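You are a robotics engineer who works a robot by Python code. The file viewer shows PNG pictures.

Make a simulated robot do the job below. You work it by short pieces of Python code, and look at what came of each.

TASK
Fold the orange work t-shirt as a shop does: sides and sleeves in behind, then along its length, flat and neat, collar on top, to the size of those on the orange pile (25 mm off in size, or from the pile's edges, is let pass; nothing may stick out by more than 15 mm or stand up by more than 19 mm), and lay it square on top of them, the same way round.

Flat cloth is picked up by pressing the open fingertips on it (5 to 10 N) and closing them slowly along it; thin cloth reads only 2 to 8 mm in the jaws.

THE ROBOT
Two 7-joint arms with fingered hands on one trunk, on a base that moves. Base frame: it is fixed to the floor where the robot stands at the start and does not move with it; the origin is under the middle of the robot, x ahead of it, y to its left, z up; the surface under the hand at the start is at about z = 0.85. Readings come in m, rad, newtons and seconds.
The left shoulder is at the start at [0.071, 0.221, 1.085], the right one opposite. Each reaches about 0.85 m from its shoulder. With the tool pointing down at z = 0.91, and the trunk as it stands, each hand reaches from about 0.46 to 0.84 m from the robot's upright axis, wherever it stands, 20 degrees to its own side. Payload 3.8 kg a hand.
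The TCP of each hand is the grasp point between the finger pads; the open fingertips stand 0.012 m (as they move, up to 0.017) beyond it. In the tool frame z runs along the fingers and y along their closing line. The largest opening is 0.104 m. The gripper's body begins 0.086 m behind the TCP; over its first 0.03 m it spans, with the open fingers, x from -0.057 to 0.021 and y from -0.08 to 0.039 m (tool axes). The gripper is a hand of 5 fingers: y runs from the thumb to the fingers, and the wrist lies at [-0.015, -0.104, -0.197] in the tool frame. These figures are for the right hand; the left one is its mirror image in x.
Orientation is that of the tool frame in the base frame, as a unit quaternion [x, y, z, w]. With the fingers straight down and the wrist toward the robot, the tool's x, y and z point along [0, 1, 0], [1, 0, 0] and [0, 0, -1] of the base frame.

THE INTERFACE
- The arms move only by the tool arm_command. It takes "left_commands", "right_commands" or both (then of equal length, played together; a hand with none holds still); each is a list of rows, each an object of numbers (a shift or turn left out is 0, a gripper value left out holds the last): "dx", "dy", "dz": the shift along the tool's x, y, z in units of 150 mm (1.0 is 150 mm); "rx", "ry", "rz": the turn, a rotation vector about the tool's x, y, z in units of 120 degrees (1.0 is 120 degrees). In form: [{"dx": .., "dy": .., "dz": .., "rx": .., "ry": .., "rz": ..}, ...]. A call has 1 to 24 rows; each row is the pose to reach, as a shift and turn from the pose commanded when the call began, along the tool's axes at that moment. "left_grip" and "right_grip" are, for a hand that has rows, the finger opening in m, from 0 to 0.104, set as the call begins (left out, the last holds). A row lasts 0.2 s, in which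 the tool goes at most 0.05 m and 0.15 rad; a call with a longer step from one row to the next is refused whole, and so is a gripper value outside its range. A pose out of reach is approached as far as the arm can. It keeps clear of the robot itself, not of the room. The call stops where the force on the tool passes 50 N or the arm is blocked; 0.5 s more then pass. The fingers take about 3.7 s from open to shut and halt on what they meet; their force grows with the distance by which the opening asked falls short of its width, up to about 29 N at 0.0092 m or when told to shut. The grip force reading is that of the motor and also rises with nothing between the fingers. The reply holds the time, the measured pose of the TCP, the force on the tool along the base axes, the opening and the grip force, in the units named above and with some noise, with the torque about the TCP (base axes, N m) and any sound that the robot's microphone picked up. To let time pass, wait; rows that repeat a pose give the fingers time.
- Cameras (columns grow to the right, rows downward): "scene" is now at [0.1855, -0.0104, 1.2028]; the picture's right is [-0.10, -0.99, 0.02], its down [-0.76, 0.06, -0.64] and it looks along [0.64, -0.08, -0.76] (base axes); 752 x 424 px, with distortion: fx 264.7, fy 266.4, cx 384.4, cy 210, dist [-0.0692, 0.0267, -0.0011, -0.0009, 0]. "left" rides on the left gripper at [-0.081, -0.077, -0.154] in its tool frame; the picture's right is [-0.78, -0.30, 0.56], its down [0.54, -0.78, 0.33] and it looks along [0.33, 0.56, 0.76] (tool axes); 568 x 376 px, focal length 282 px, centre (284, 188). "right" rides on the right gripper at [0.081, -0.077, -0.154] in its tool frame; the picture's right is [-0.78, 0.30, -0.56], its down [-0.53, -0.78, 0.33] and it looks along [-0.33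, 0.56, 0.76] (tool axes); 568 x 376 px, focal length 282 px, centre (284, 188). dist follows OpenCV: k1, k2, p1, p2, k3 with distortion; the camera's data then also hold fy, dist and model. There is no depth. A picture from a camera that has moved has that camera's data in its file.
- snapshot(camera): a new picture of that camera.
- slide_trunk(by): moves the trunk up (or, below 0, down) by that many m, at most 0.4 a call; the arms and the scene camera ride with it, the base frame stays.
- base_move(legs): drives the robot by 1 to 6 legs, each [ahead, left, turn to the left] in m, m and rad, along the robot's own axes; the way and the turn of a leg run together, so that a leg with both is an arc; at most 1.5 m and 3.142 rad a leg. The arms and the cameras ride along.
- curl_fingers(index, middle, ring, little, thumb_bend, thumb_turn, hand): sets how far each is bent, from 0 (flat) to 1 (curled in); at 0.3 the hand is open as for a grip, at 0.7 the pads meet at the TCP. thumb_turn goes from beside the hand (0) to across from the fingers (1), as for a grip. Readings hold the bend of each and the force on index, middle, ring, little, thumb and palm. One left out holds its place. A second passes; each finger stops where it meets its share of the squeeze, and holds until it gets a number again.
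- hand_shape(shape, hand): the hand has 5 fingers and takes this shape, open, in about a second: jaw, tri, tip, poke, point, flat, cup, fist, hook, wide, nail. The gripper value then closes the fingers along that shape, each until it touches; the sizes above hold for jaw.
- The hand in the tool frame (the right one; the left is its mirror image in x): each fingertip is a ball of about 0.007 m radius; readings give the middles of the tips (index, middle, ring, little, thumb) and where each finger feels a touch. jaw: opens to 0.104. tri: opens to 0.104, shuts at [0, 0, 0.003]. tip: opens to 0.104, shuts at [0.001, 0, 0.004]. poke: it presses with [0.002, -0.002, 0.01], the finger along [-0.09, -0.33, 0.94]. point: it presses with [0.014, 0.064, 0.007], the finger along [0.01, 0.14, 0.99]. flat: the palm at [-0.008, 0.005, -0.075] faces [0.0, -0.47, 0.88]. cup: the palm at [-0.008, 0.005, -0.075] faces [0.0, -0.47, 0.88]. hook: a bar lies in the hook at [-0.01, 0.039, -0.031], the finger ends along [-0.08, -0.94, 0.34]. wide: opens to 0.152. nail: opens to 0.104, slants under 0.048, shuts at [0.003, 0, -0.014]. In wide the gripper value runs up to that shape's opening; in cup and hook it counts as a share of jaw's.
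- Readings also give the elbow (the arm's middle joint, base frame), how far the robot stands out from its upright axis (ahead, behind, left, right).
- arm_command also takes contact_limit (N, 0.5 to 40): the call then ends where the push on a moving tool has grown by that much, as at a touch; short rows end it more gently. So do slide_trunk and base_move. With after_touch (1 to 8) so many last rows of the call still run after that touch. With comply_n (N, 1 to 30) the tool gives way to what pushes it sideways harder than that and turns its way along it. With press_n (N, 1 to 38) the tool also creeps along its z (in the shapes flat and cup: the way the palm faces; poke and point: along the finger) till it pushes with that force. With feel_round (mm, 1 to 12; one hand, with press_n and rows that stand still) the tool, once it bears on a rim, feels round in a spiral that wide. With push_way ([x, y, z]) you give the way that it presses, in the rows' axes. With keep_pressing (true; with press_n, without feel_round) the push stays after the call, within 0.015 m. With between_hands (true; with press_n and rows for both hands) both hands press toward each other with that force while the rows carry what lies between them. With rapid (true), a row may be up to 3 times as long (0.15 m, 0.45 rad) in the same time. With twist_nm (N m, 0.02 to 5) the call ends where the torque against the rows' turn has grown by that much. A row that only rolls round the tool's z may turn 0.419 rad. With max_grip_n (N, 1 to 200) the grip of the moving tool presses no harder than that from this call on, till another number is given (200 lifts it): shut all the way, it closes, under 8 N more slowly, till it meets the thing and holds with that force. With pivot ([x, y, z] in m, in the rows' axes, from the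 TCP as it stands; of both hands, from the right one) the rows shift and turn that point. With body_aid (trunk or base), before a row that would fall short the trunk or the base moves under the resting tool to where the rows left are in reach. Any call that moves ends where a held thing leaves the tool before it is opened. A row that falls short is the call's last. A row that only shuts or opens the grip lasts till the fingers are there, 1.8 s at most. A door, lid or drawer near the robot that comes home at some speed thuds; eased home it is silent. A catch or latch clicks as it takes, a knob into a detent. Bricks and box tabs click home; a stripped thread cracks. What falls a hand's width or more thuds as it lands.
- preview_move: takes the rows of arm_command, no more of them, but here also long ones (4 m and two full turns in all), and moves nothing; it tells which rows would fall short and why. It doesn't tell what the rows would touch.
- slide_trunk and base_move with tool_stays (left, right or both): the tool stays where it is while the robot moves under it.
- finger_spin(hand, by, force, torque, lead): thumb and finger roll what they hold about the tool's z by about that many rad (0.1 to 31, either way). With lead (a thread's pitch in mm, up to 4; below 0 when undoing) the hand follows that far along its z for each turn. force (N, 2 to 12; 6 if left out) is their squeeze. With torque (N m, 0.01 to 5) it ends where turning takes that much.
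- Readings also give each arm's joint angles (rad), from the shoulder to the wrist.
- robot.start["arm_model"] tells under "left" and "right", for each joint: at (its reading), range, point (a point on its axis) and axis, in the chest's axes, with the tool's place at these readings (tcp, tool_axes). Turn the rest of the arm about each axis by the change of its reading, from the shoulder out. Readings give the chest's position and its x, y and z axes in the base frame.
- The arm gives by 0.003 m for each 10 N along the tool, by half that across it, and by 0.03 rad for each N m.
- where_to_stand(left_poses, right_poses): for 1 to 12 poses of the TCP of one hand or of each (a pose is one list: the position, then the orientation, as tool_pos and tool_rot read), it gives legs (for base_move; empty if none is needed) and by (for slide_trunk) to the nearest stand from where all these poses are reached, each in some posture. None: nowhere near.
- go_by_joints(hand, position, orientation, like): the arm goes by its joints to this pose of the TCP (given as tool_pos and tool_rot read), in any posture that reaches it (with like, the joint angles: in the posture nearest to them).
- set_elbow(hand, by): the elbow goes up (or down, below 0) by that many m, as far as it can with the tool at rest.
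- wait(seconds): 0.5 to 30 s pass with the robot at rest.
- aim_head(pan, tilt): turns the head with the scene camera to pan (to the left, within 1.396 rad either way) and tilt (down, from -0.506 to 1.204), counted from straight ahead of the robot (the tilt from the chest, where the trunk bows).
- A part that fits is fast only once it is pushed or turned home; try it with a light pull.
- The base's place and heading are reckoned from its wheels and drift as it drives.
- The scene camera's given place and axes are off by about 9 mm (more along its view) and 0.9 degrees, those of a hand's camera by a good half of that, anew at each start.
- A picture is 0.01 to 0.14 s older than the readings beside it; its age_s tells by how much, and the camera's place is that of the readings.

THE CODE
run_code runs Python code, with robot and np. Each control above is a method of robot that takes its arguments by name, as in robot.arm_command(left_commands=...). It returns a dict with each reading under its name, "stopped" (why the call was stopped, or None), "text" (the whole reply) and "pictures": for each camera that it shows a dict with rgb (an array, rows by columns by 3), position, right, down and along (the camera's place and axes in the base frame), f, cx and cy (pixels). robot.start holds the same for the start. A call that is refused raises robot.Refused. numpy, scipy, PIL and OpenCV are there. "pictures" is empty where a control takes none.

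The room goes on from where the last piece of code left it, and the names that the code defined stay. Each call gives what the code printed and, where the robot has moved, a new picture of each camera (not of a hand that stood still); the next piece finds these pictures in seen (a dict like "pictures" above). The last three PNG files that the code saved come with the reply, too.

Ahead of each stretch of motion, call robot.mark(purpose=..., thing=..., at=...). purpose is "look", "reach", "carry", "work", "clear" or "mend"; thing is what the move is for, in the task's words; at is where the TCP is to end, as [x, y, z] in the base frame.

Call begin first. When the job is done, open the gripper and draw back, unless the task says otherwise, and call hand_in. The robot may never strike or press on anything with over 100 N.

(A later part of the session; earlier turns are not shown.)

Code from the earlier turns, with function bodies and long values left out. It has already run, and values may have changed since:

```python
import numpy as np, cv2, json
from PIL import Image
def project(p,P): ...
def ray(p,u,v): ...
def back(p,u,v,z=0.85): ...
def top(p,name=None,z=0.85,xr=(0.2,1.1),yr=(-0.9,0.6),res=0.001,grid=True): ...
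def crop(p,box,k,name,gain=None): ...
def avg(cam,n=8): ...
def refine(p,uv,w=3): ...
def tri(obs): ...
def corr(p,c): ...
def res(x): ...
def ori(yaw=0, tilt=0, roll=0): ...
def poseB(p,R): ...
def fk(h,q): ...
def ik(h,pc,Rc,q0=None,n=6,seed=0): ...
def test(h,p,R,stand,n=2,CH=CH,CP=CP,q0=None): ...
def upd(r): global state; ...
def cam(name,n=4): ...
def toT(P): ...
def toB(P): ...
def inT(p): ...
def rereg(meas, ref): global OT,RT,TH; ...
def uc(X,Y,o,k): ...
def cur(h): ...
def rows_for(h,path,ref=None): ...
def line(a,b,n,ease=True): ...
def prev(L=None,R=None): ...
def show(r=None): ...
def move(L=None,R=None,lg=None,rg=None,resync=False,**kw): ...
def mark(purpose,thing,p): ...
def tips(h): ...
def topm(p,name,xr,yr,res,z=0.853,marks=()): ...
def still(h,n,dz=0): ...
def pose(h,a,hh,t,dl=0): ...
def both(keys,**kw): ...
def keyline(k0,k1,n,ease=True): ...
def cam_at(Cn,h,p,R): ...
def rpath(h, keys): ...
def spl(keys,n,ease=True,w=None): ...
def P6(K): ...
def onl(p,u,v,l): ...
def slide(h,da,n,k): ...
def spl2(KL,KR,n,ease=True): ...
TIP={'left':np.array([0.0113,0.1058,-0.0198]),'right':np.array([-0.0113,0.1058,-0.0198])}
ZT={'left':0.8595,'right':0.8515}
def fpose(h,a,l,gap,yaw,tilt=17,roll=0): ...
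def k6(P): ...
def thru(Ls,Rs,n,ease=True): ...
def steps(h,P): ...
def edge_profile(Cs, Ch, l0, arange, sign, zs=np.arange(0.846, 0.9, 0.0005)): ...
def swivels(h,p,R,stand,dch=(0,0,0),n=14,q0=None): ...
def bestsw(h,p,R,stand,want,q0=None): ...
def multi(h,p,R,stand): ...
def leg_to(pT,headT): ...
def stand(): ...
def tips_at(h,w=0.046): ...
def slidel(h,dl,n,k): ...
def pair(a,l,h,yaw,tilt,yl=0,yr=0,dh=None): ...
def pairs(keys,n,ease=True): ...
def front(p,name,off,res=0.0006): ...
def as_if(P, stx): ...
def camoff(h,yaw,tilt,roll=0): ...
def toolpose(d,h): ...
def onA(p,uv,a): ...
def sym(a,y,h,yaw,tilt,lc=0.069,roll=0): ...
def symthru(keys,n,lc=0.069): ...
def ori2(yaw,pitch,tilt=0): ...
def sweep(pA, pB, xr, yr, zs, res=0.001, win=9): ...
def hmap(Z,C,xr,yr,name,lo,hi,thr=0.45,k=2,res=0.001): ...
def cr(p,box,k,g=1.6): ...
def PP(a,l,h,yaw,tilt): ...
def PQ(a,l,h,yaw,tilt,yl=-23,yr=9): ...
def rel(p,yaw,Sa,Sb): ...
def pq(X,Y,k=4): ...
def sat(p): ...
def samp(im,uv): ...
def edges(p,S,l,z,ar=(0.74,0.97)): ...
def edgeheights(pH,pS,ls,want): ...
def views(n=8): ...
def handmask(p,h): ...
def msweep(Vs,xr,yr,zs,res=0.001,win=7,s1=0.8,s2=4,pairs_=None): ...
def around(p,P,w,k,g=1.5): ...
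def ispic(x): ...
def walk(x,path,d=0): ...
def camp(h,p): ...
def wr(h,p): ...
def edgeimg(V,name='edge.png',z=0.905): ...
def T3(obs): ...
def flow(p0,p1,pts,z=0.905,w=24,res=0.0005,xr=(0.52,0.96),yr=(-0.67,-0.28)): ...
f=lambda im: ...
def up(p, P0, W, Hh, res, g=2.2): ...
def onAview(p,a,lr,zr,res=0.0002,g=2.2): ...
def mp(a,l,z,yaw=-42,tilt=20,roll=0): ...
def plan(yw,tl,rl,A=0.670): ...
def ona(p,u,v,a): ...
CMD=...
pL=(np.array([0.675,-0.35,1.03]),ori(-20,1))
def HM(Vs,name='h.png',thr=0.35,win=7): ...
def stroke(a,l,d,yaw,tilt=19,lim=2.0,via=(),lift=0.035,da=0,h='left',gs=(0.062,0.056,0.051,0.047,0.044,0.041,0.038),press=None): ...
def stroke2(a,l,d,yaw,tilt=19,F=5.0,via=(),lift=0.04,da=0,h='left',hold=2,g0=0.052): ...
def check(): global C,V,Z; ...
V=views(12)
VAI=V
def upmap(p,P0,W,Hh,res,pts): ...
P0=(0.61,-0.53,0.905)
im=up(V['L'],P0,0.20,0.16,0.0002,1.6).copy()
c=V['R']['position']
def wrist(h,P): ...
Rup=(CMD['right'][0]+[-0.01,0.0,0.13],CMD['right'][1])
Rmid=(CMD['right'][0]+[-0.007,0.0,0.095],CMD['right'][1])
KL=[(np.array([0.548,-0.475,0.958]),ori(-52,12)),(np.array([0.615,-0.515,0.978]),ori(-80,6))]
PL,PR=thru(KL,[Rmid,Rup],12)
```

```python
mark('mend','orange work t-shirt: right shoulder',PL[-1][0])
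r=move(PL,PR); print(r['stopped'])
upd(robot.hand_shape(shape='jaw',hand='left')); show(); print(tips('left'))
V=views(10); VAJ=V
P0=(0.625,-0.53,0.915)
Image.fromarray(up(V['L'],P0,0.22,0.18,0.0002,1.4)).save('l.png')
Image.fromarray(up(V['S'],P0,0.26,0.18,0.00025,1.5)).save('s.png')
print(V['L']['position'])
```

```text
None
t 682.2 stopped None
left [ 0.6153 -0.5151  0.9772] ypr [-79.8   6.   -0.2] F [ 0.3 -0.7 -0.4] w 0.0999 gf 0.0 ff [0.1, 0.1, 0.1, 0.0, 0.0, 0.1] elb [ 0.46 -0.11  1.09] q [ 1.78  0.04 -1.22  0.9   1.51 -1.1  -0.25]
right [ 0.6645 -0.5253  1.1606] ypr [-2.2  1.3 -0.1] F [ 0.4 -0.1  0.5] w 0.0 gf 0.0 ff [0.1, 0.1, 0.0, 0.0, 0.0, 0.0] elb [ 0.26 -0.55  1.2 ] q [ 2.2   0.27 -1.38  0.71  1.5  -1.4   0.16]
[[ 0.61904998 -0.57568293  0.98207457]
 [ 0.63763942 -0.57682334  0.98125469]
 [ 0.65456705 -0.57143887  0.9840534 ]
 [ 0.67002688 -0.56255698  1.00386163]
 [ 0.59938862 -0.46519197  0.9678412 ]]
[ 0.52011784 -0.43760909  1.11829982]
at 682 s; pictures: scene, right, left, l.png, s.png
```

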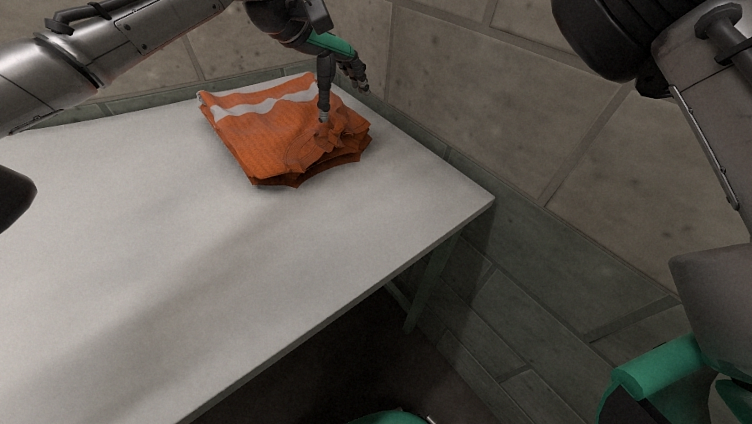

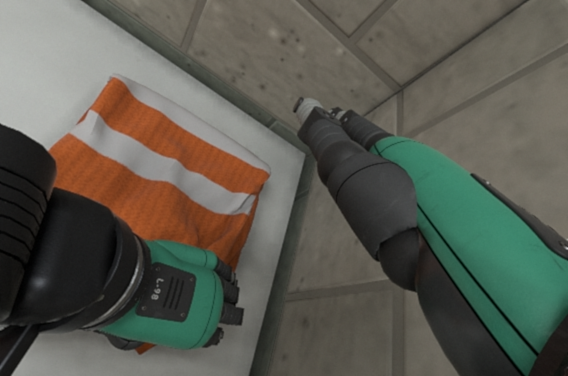

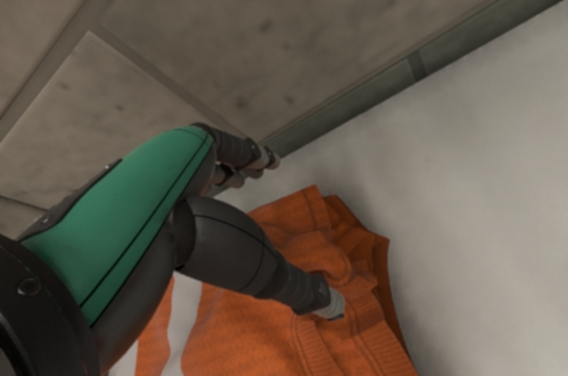

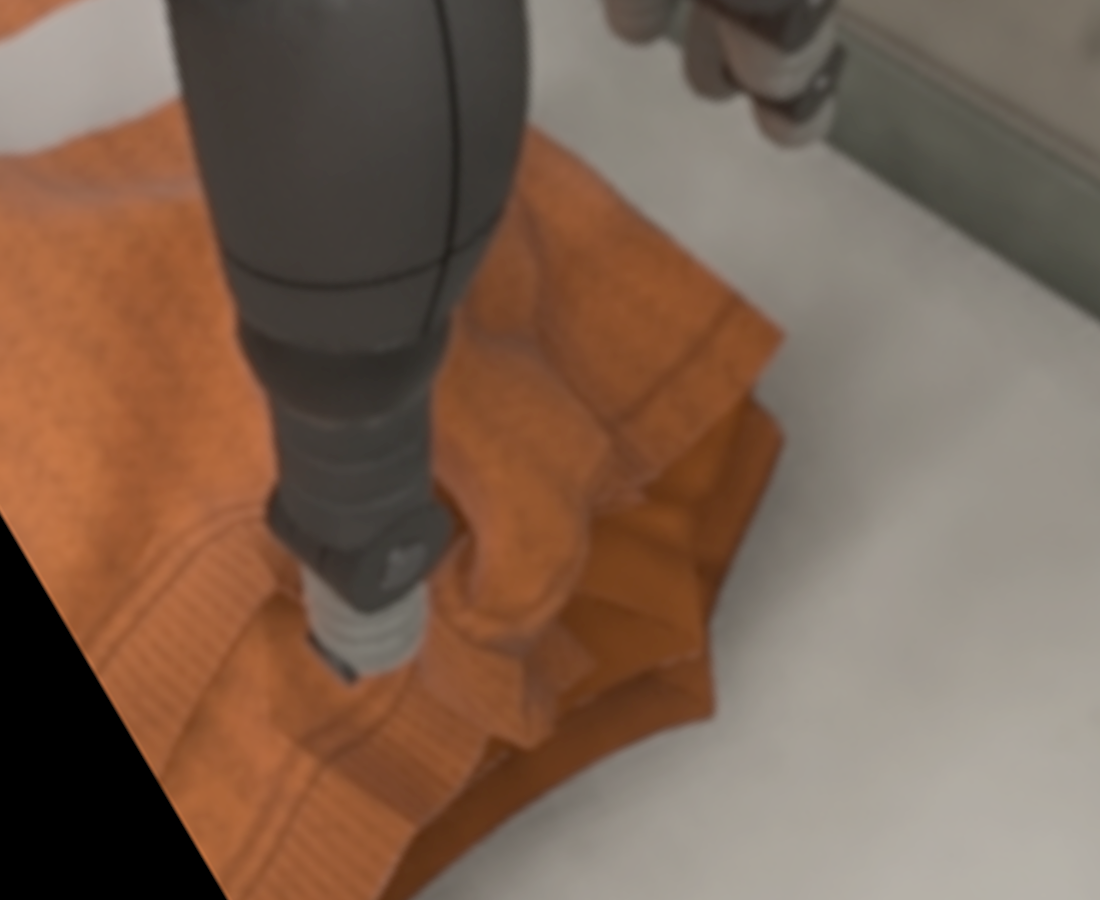

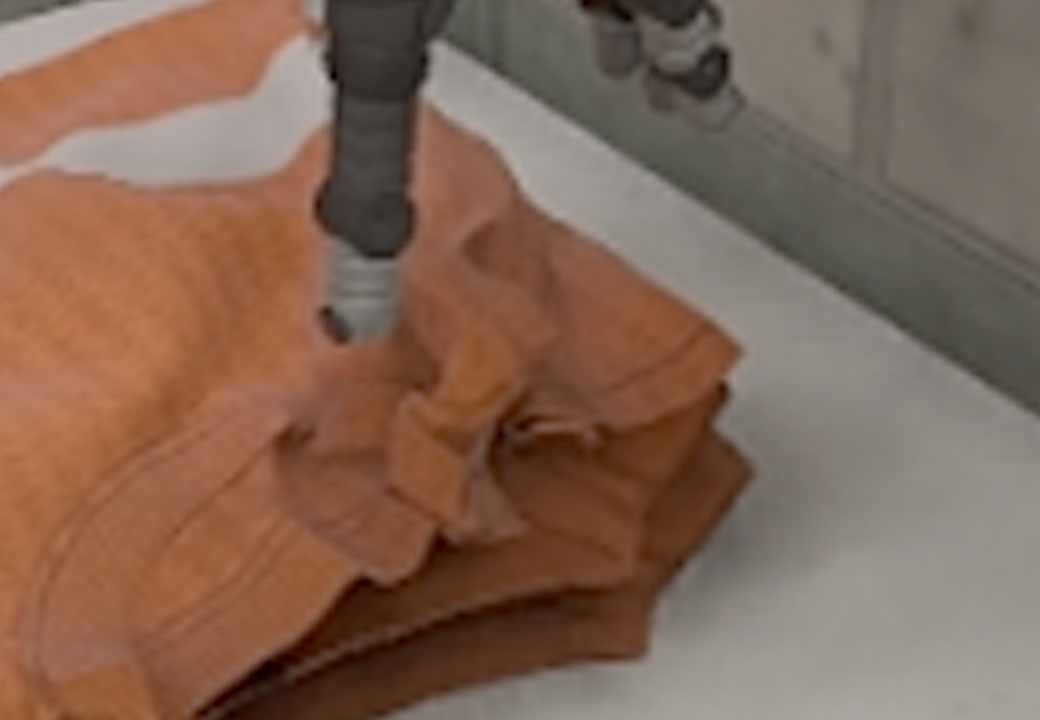

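```python
def overlay(p,P0,W,Hh,res,g,pts_R):
    im=up(p,P0,W,Hh,res,g).copy(); c=VAI['R']['position']
    for (px,py),col in pts_R:
        X=np.array([0.80-py*0.00025,-0.42-px*0.00025,0.915]); zs=np.arange(0.89,0.951,0.01)
        uv=upmap(p,P0,W,Hh,res,[c+(X-c)*(z-c[2])/(X[2]-c[2]) for z in zs])
        for z,q in zip(zs,uv):
            cv2.circle(im,tuple(int(v) for v in q),3,col,-1); cv2.putText(im,f'{(z-0.85)*1000:.0f}',(int(q[0])+4,int(q[1])+4),0,0.4,col,1)
    return im
pts=(((470,765),(255,0,0)),((686,728),(0,255,0)),((455,600),(0,0,255)),((350,700),(255,255,0)),((210,652),(0,255,255)),((560,495),(255,0,255)))
Image.fromarray(overlay(V['L'],P0,0.22,0.18,0.0002,1.4,pts)).save('l.png')
Image.fromarray(overlay(V['S'],P0,0.22,0.16,0.0002,1.5,pts)).save('s.png')
```

```text
at 682 s; pictures: l.png, s.png
```

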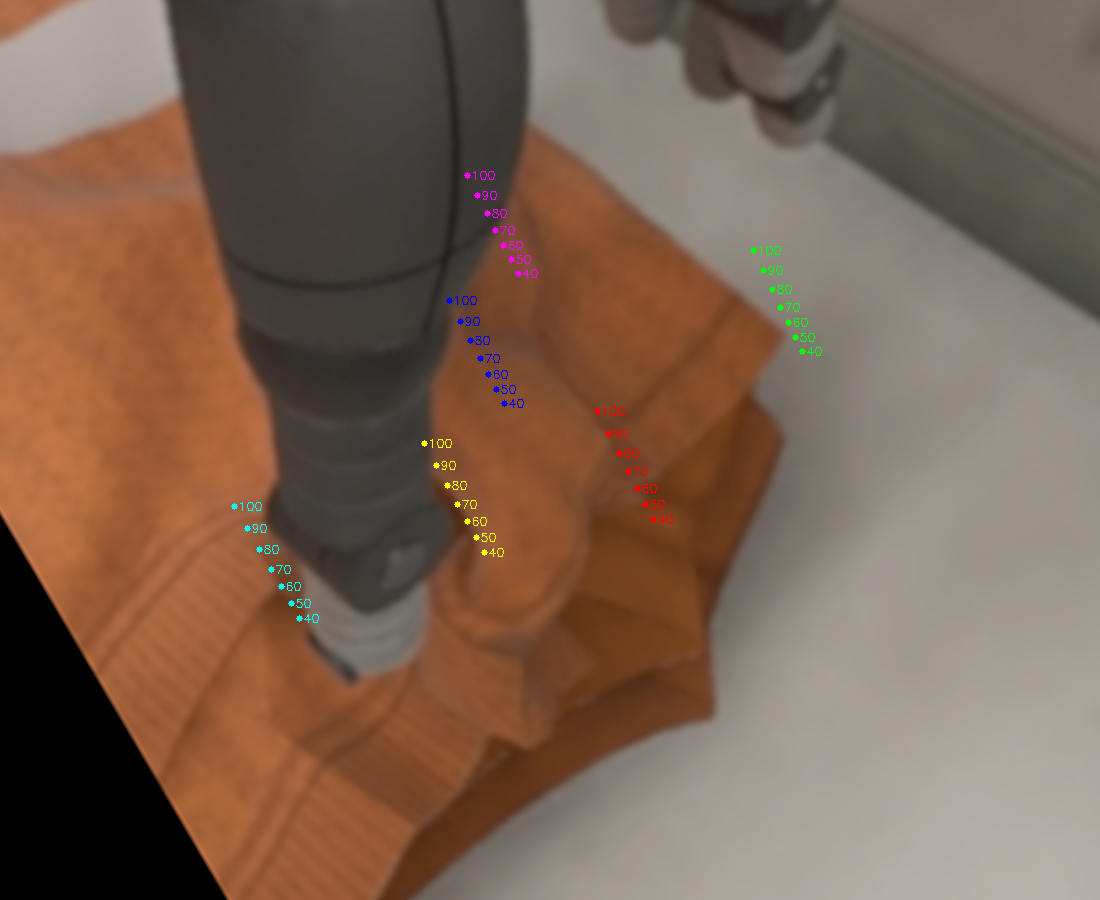

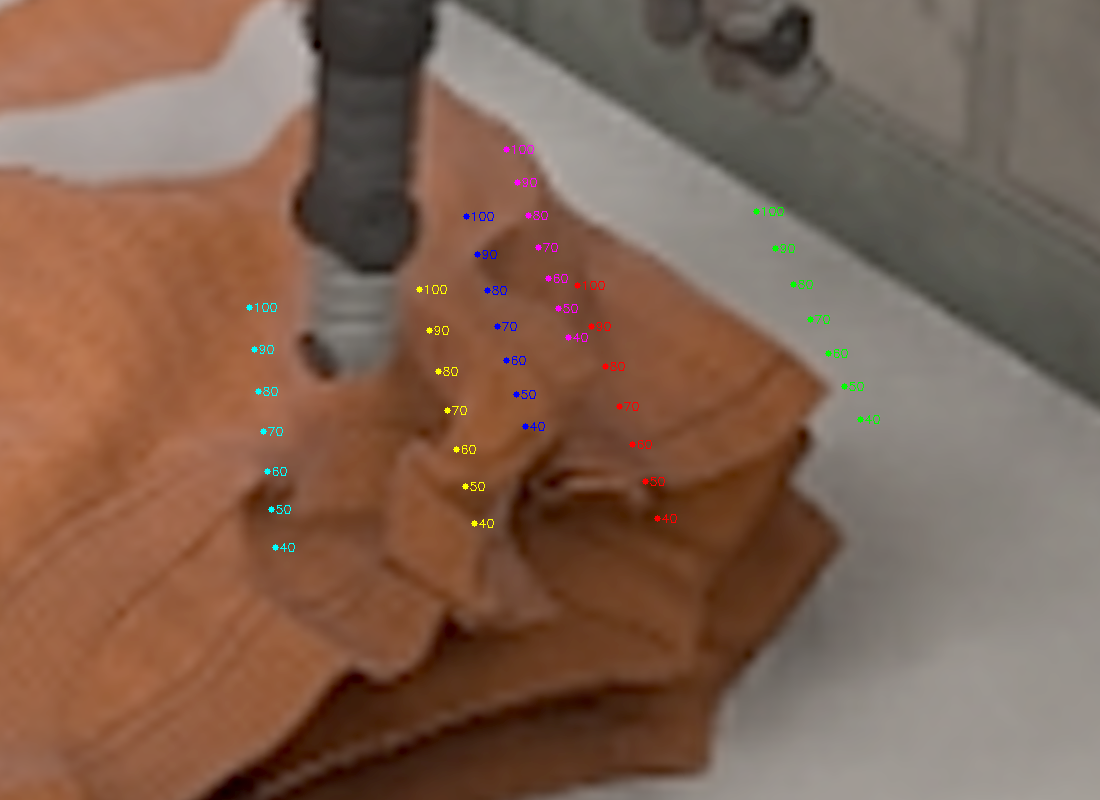

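```python
def jp(a,l,gap,yaw,tilt): 
    R_=ori(yaw,tilt); T_=R_.apply([[0,-0.008,0.003],[-0.006,0.007,0.004],[0.011,0.007,0.004]])
    return (np.array([a,l,ZT['left']+0.007+gap-T_[:,2].min()]),R_)
K=[jp(0.620,-0.500,0.104,-81,6),jp(0.622,-0.486,0.098,-82,6),jp(0.623,-0.484,0.088,-83,6)]
P=thru(K,[CMD['right']]*3,15)[0]
full=[jp(0.623,-0.49,0.068,-83,6),jp(0.623,-0.54,0.066,-82,9),jp(0.622,-0.595,0.064,-80,17)]
print(prev(K+full,None)[:200])
mark('mend','orange work t-shirt: right shoulder',K[-1][0])
r=move(P,None,lg=0.004); show(); print(tips('left'))
V=views(8)
Image.fromarray(up(V['S'],P0,0.26,0.18,0.00025,1.5)).save('s.png')
```

```text
every row is in reach
left fingertips at the last pose, as now bent (base frame): [[0.352, -0.832, 0.952], [0.369, -0.84, 0.952], [0.386, -0.841, 0.956], [0.404, -0.834, 0.973], [0.372, -0.726, 0.917]
t 685.7 stopped None
left [ 0.6232 -0.4842  0.9583] ypr [-83.2   6.   -0.2] F [ 0.  -0.9 -0.5] w 0.0105 gf 0.0 ff [0.0, 0.0, 0.0, 0.0, 0.0, 0.0] elb [ 0.47 -0.08  1.07] q [ 1.74  0.16 -1.23  1.    1.57 -1.1  -0.33]
right [ 0.6644 -0.5255  1.1606] ypr [-2.2  1.3 -0.1] F [0.4 0.3 0.3] w 0.0 gf 0.0 ff [0.0, 0.0, 0.1, 0.0, 0.0, 0.0] elb [ 0.27 -0.55  1.2 ] q [ 2.21  0.26 -1.38  0.7   1.5  -1.4   0.16]
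[[ 0.61879161 -0.49448547  0.95632177]
 [ 0.63494385 -0.49232291  0.95463696]
 [ 0.65171315 -0.49094356  0.95917436]
 [ 0.67311958 -0.5295945   0.98013622]
 [ 0.62209005 -0.46908408  0.95337737]]
at 686 s; pictures: scene, left, s.png
```

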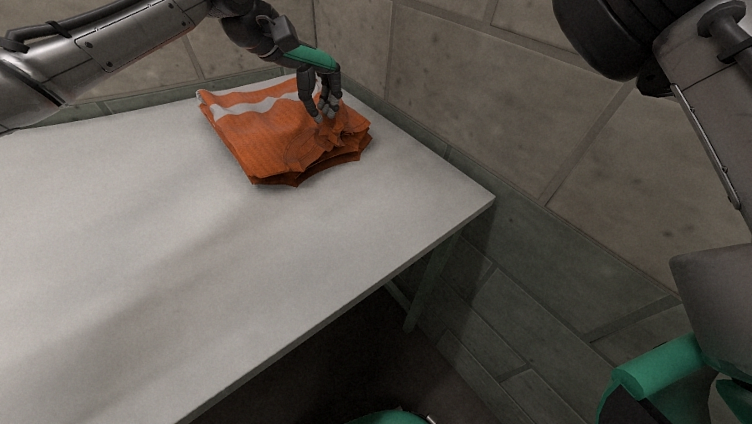

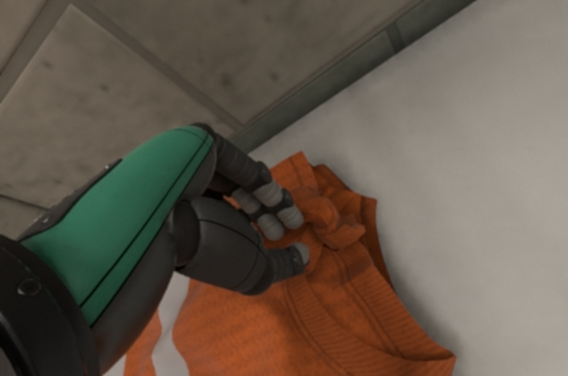

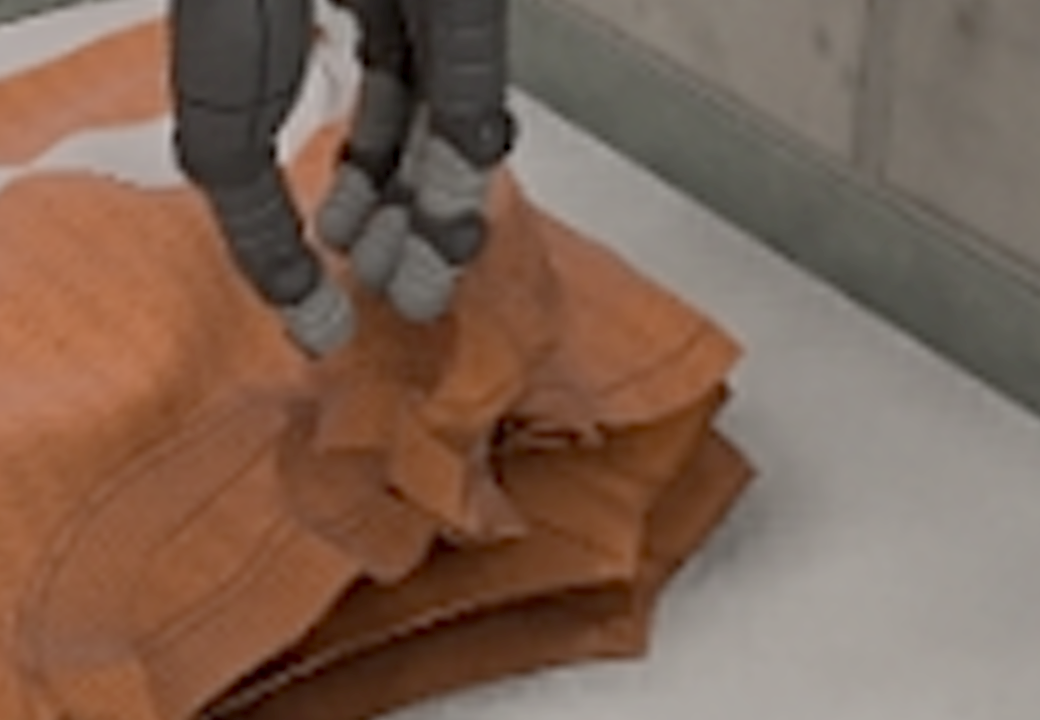

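```python
T_=tips('left'); print(upmap(V['S'],P0,0.26,0.18,0.00025,T_-[0,0,0.0095]).round())
K=[jp(0.623,-0.485,0.072,-83,6),jp(0.622,-0.497,0.066,-83,6),jp(0.620,-0.520,0.066,-83,7),jp(0.619,-0.540,0.066,-82,9)]
P=thru(K,[CMD['right']]*4,12)[0]
mark('work','orange work t-shirt: smooth right shoulder',(0.619,-0.595,0.935))
r=move(P,None); show()
V=views(8)
Image.fromarray(up(V['S'],P0,0.26,0.18,0.00025,1.5)).save('s.png')
Image.fromarray(up(V['L'],P0,0.22,0.18,0.0002,1.4)).save('l.png')
```

```text
[[405. 294.]
 [364. 275.]
 [326. 232.]
 [419.  89.]
 [302. 326.]]
t 688.7 stopped None
left [ 0.619  -0.5404  0.937 ] ypr [-82.1   8.7  -0.1] F [ 0.  -0.9 -0.4] w 0.0057 gf 0.1 ff [0.0, 0.0, 0.0, 0.0, 0.1, 0.1] elb [ 0.45 -0.13  1.06] q [ 1.71 -0.02 -1.22  0.78  1.53 -1.   -0.38]
right [ 0.6645 -0.5253  1.1606] ypr [-2.2  1.3 -0.2] F [0.3 0.2 0.5] w 0.0 gf 0.1 ff [0.1, 0.0, 0.0, 0.0, 0.0, 0.0] elb [ 0.27 -0.55  1.2 ] q [ 2.21  0.26 -1.38  0.7   1.5  -1.4   0.16]
at 689 s; pictures: scene, left, s.png, l.png
```

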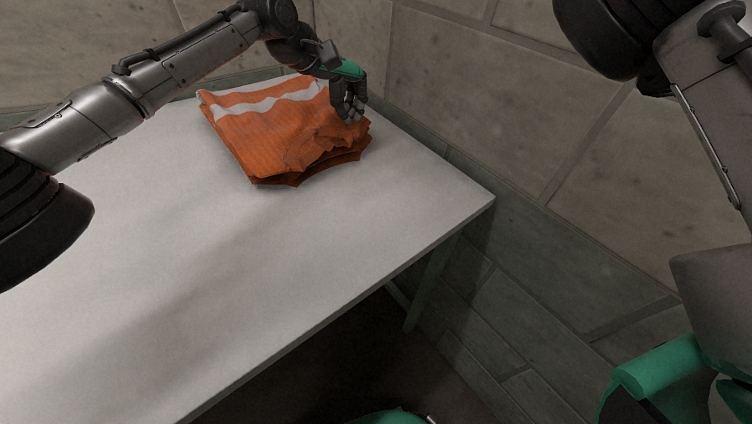

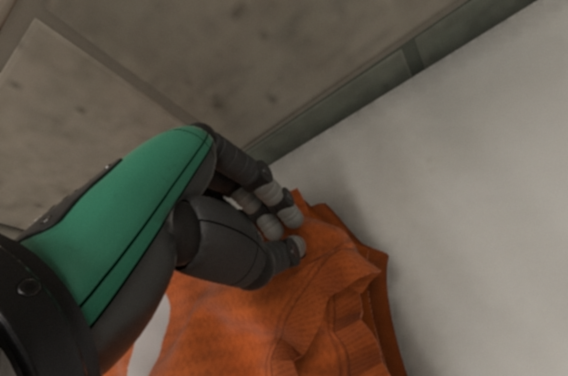

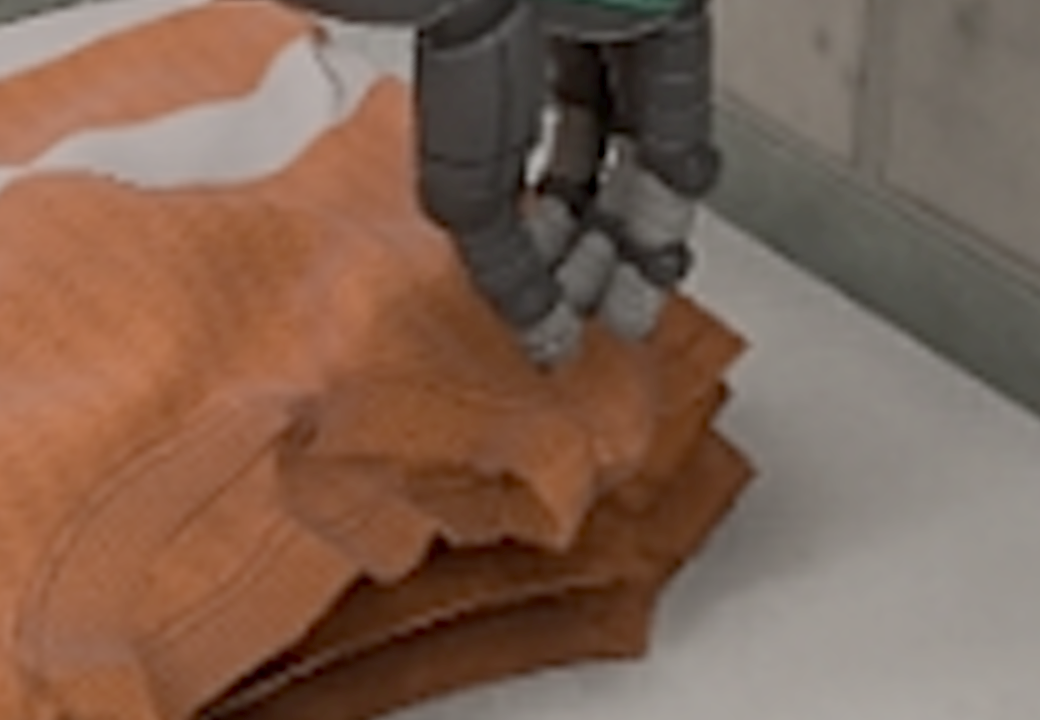

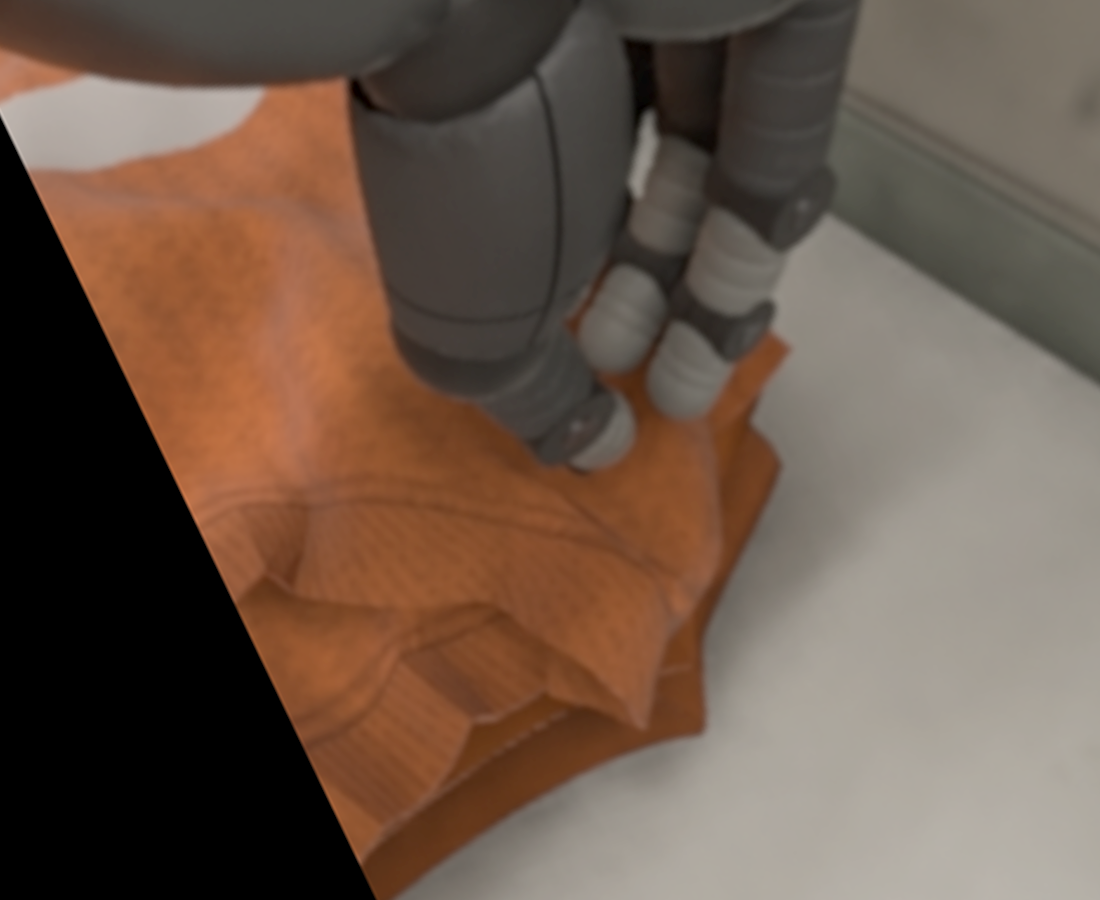

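```python
K=[jp(0.620,-0.555,0.065,-81,11),jp(0.622,-0.575,0.063,-80,14)]
P=thru(K,[CMD['right']]*2,8)[0]
print(prev(P,None)[:60])
r=move(P,None); show()
V=views(8)
Image.fromarray(up(V['S'],P0,0.26,0.18,0.00025,1.5)).save('s.png')
Image.fromarray(up(V['L'],P0,0.22,0.18,0.0002,1.4)).save('l.png')
```

```text
every row is in reach
left fingertips at the last pose, as n
t 690.7 stopped None
left [ 0.6214 -0.5753  0.9347] ypr [-80.2  13.9  -0. ] F [-0.2 -1.1 -0.5] w 0.0057 gf 0.1 ff [0.0, 0.1, 0.0, 0.1, 0.1, 0.0] elb [ 0.44 -0.15  1.08] q [ 1.78 -0.1  -1.41  0.66  1.74 -0.82 -0.42]
right [ 0.6644 -0.5255  1.1604] ypr [-2.2  1.2 -0.1] F [ 0.3 -0.2  0.5] w 0.0 gf 0.1 ff [0.0, 0.0, 0.1, 0.0, 0.1, 0.0] elb [ 0.26 -0.55  1.2 ] q [ 2.22  0.27 -1.43  0.7   1.55 -1.39  0.16]
at 691 s; pictures: scene, left, s.png, l.png
```

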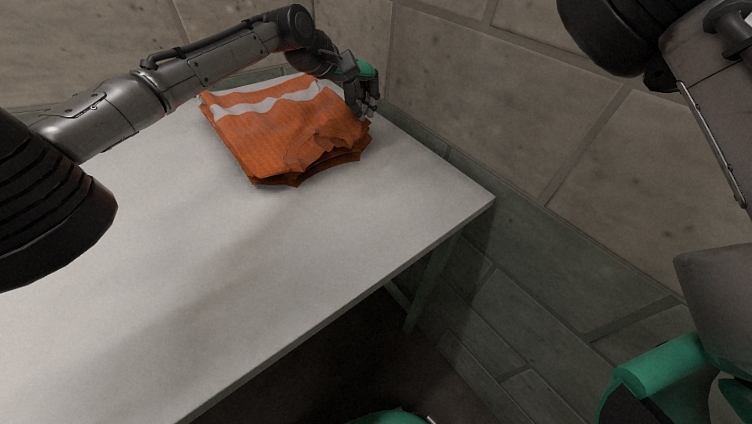

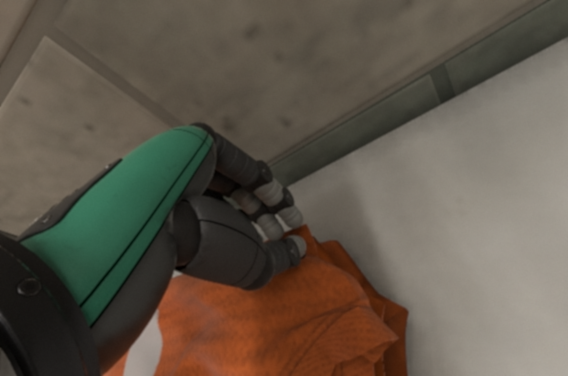

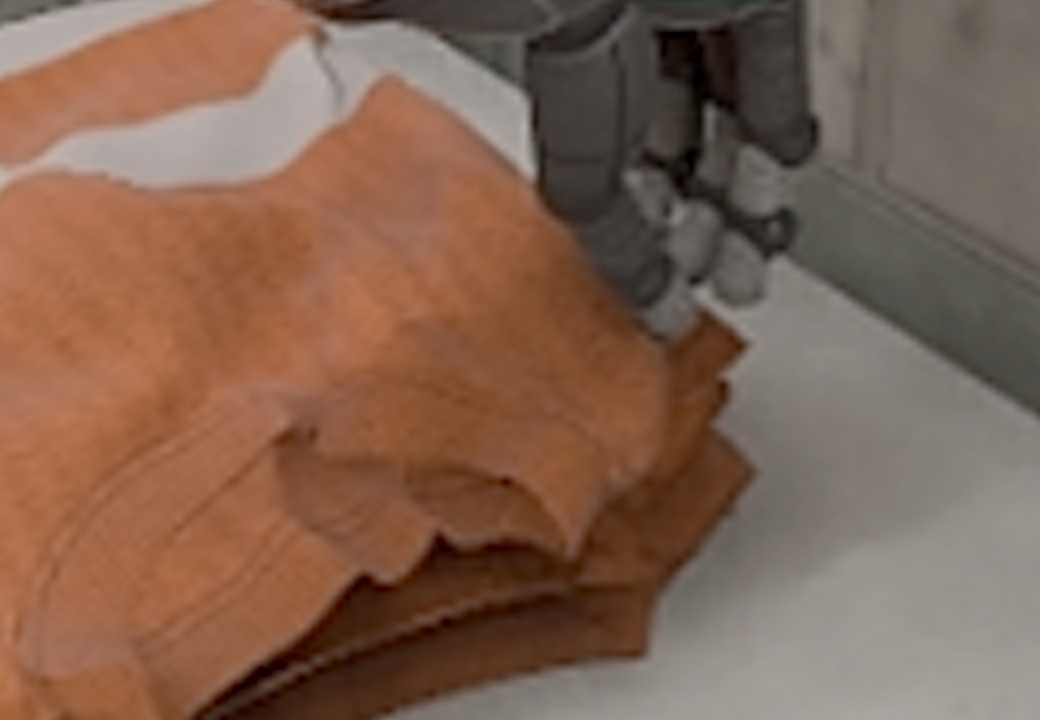

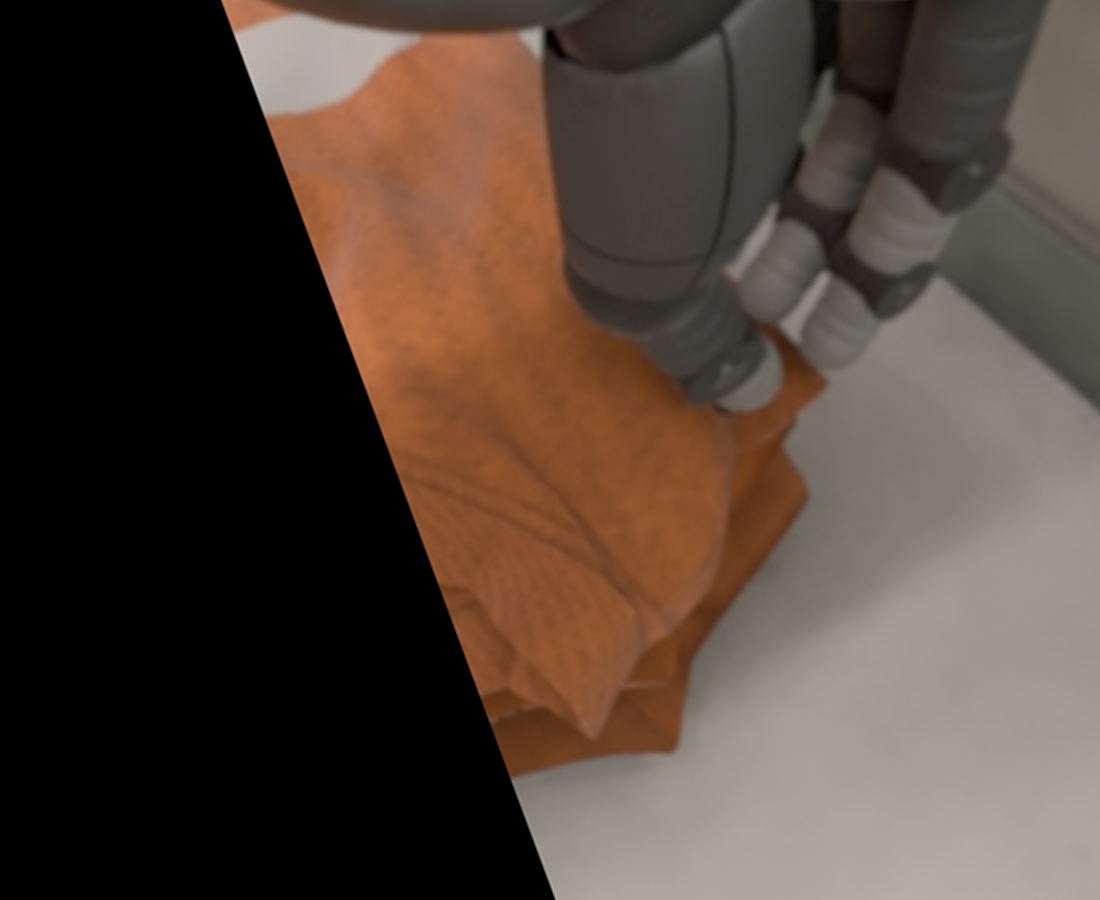

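```python
pR=(np.array([0.6745,-0.5255,1.0304]),CMD['right'][1])
KL=[(np.array([0.620,-0.578,0.962]),ori(-79,15)),(np.array([0.615,-0.52,0.995]),ori(-66,12)),(np.array([0.635,-0.42,1.02]),ori(-42,6)),(np.array([0.665,-0.36,1.03]),ori(-24,2)),pL]
KR=[CMD['right'],CMD['right'],(CMD['right'][0]+[0.002,0,-0.025],CMD['right'][1]),(CMD['right'][0]+[0.007,0,-0.095],CMD['right'][1]),pR]
PL,PR=thru(KL,KR,20)
print(prev(PL,PR)[:100])
print([ (np.linalg.norm(camp('left',a_)-camp('right',b_)).round(3),np.linalg.norm(wr('left',a_)-camp('right',b_)).round(3)) for a_,b_ in zip(PL,PR)])
print([p[0][2].round(3) for p in PL])
```

```text
every row is in reach
left fingertips at the last pose, as now bent (base frame): [[0.51, -0.577, 1.
[(np.float64(0.249), np.float64(0.204)), (np.float64(0.239), np.float64(0.192)), (np.float64(0.23), np.float64(0.182)), (np.float64(0.222), np.float64(0.172)), (np.float64(0.214), np.float64(0.164)), (np.float64(0.207), np.float64(0.16)), (np.float64(0.2), np.float64(0.157)), (np.float64(0.191), np.float64(0.154)), (np.float64(0.18), np.float64(0.151)), (np.float64(0.168), np.float64(0.149)), (np.float64(0.156), np.float64(0.148)), (np.float64(0.143), np.float64(0.146)), (np.float64(0.128), np.float64(0.144)), (np.float64(0.11), np.float64(0.142)), (np.float64(0.093), np.float64(0.141)), (np.float64(0.078), np.float64(0.141)), (np.float64(0.066), np.float64(0.143)), (np.float64(0.058), np.float64(0.145)), (np.float64(0.052), np.float64(0.147)), (np.float64(0.049), np.float64(0.15))]
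[np.float64(0.946), np.float64(0.958), np.float64(0.968), np.float64(0.978), np.float64(0.986), np.float64(0.993), np.float64(0.999), np.float64(1.005), np.float64(1.01), np.float64(1.014), np.float64(1.018), np.float64(1.021), np.float64(1.024), np.float64(1.026), np.float64(1.028), np.float64(1.03), np.float64(1.03), np.float64(1.03), np.float64(1.03), np.float64(1.03)]
at 691 s; pictures: scene
```

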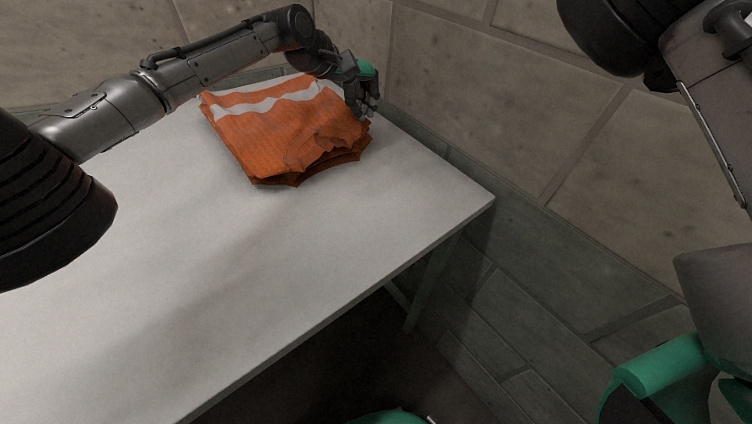

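```python
mark('look','orange work t-shirt on the pile',pL[0])
r=move(PL,PR,lg=0.1); print(r['stopped'])
upd(robot.hand_shape(shape='flat',hand='left')); show()
check(); VAK=V
```

```text
None
t 696.1 stopped None
left [ 0.6749 -0.3501  1.03  ] ypr [-20.2   0.7  -0.1] F [ 0.2 -1.  -0.5] w 0.0 gf 0.1 ff [0.0, 0.1, 0.1, 0.1, 0.1, 0.0] elb [0.46 0.01 1.18] q [ 2.2   0.43 -1.71  1.37  1.39 -1.28  0.98]
right [ 0.6745 -0.5248  1.0306] ypr [-2.2  1.2  0. ] F [0.5 0.2 0.5] w 0.0 gf 0.0 ff [0.0, 0.0, 0.1, 0.0, 0.0, 0.0] elb [ 0.25 -0.6   1.14] q [ 2.02  0.45 -1.5   1.06  1.46 -1.18  0.34]
0.33 [34. 60. 68. 78. 83. 85.]
at 696 s; pictures: scene, right, left, h.png, t.png, s.png
```

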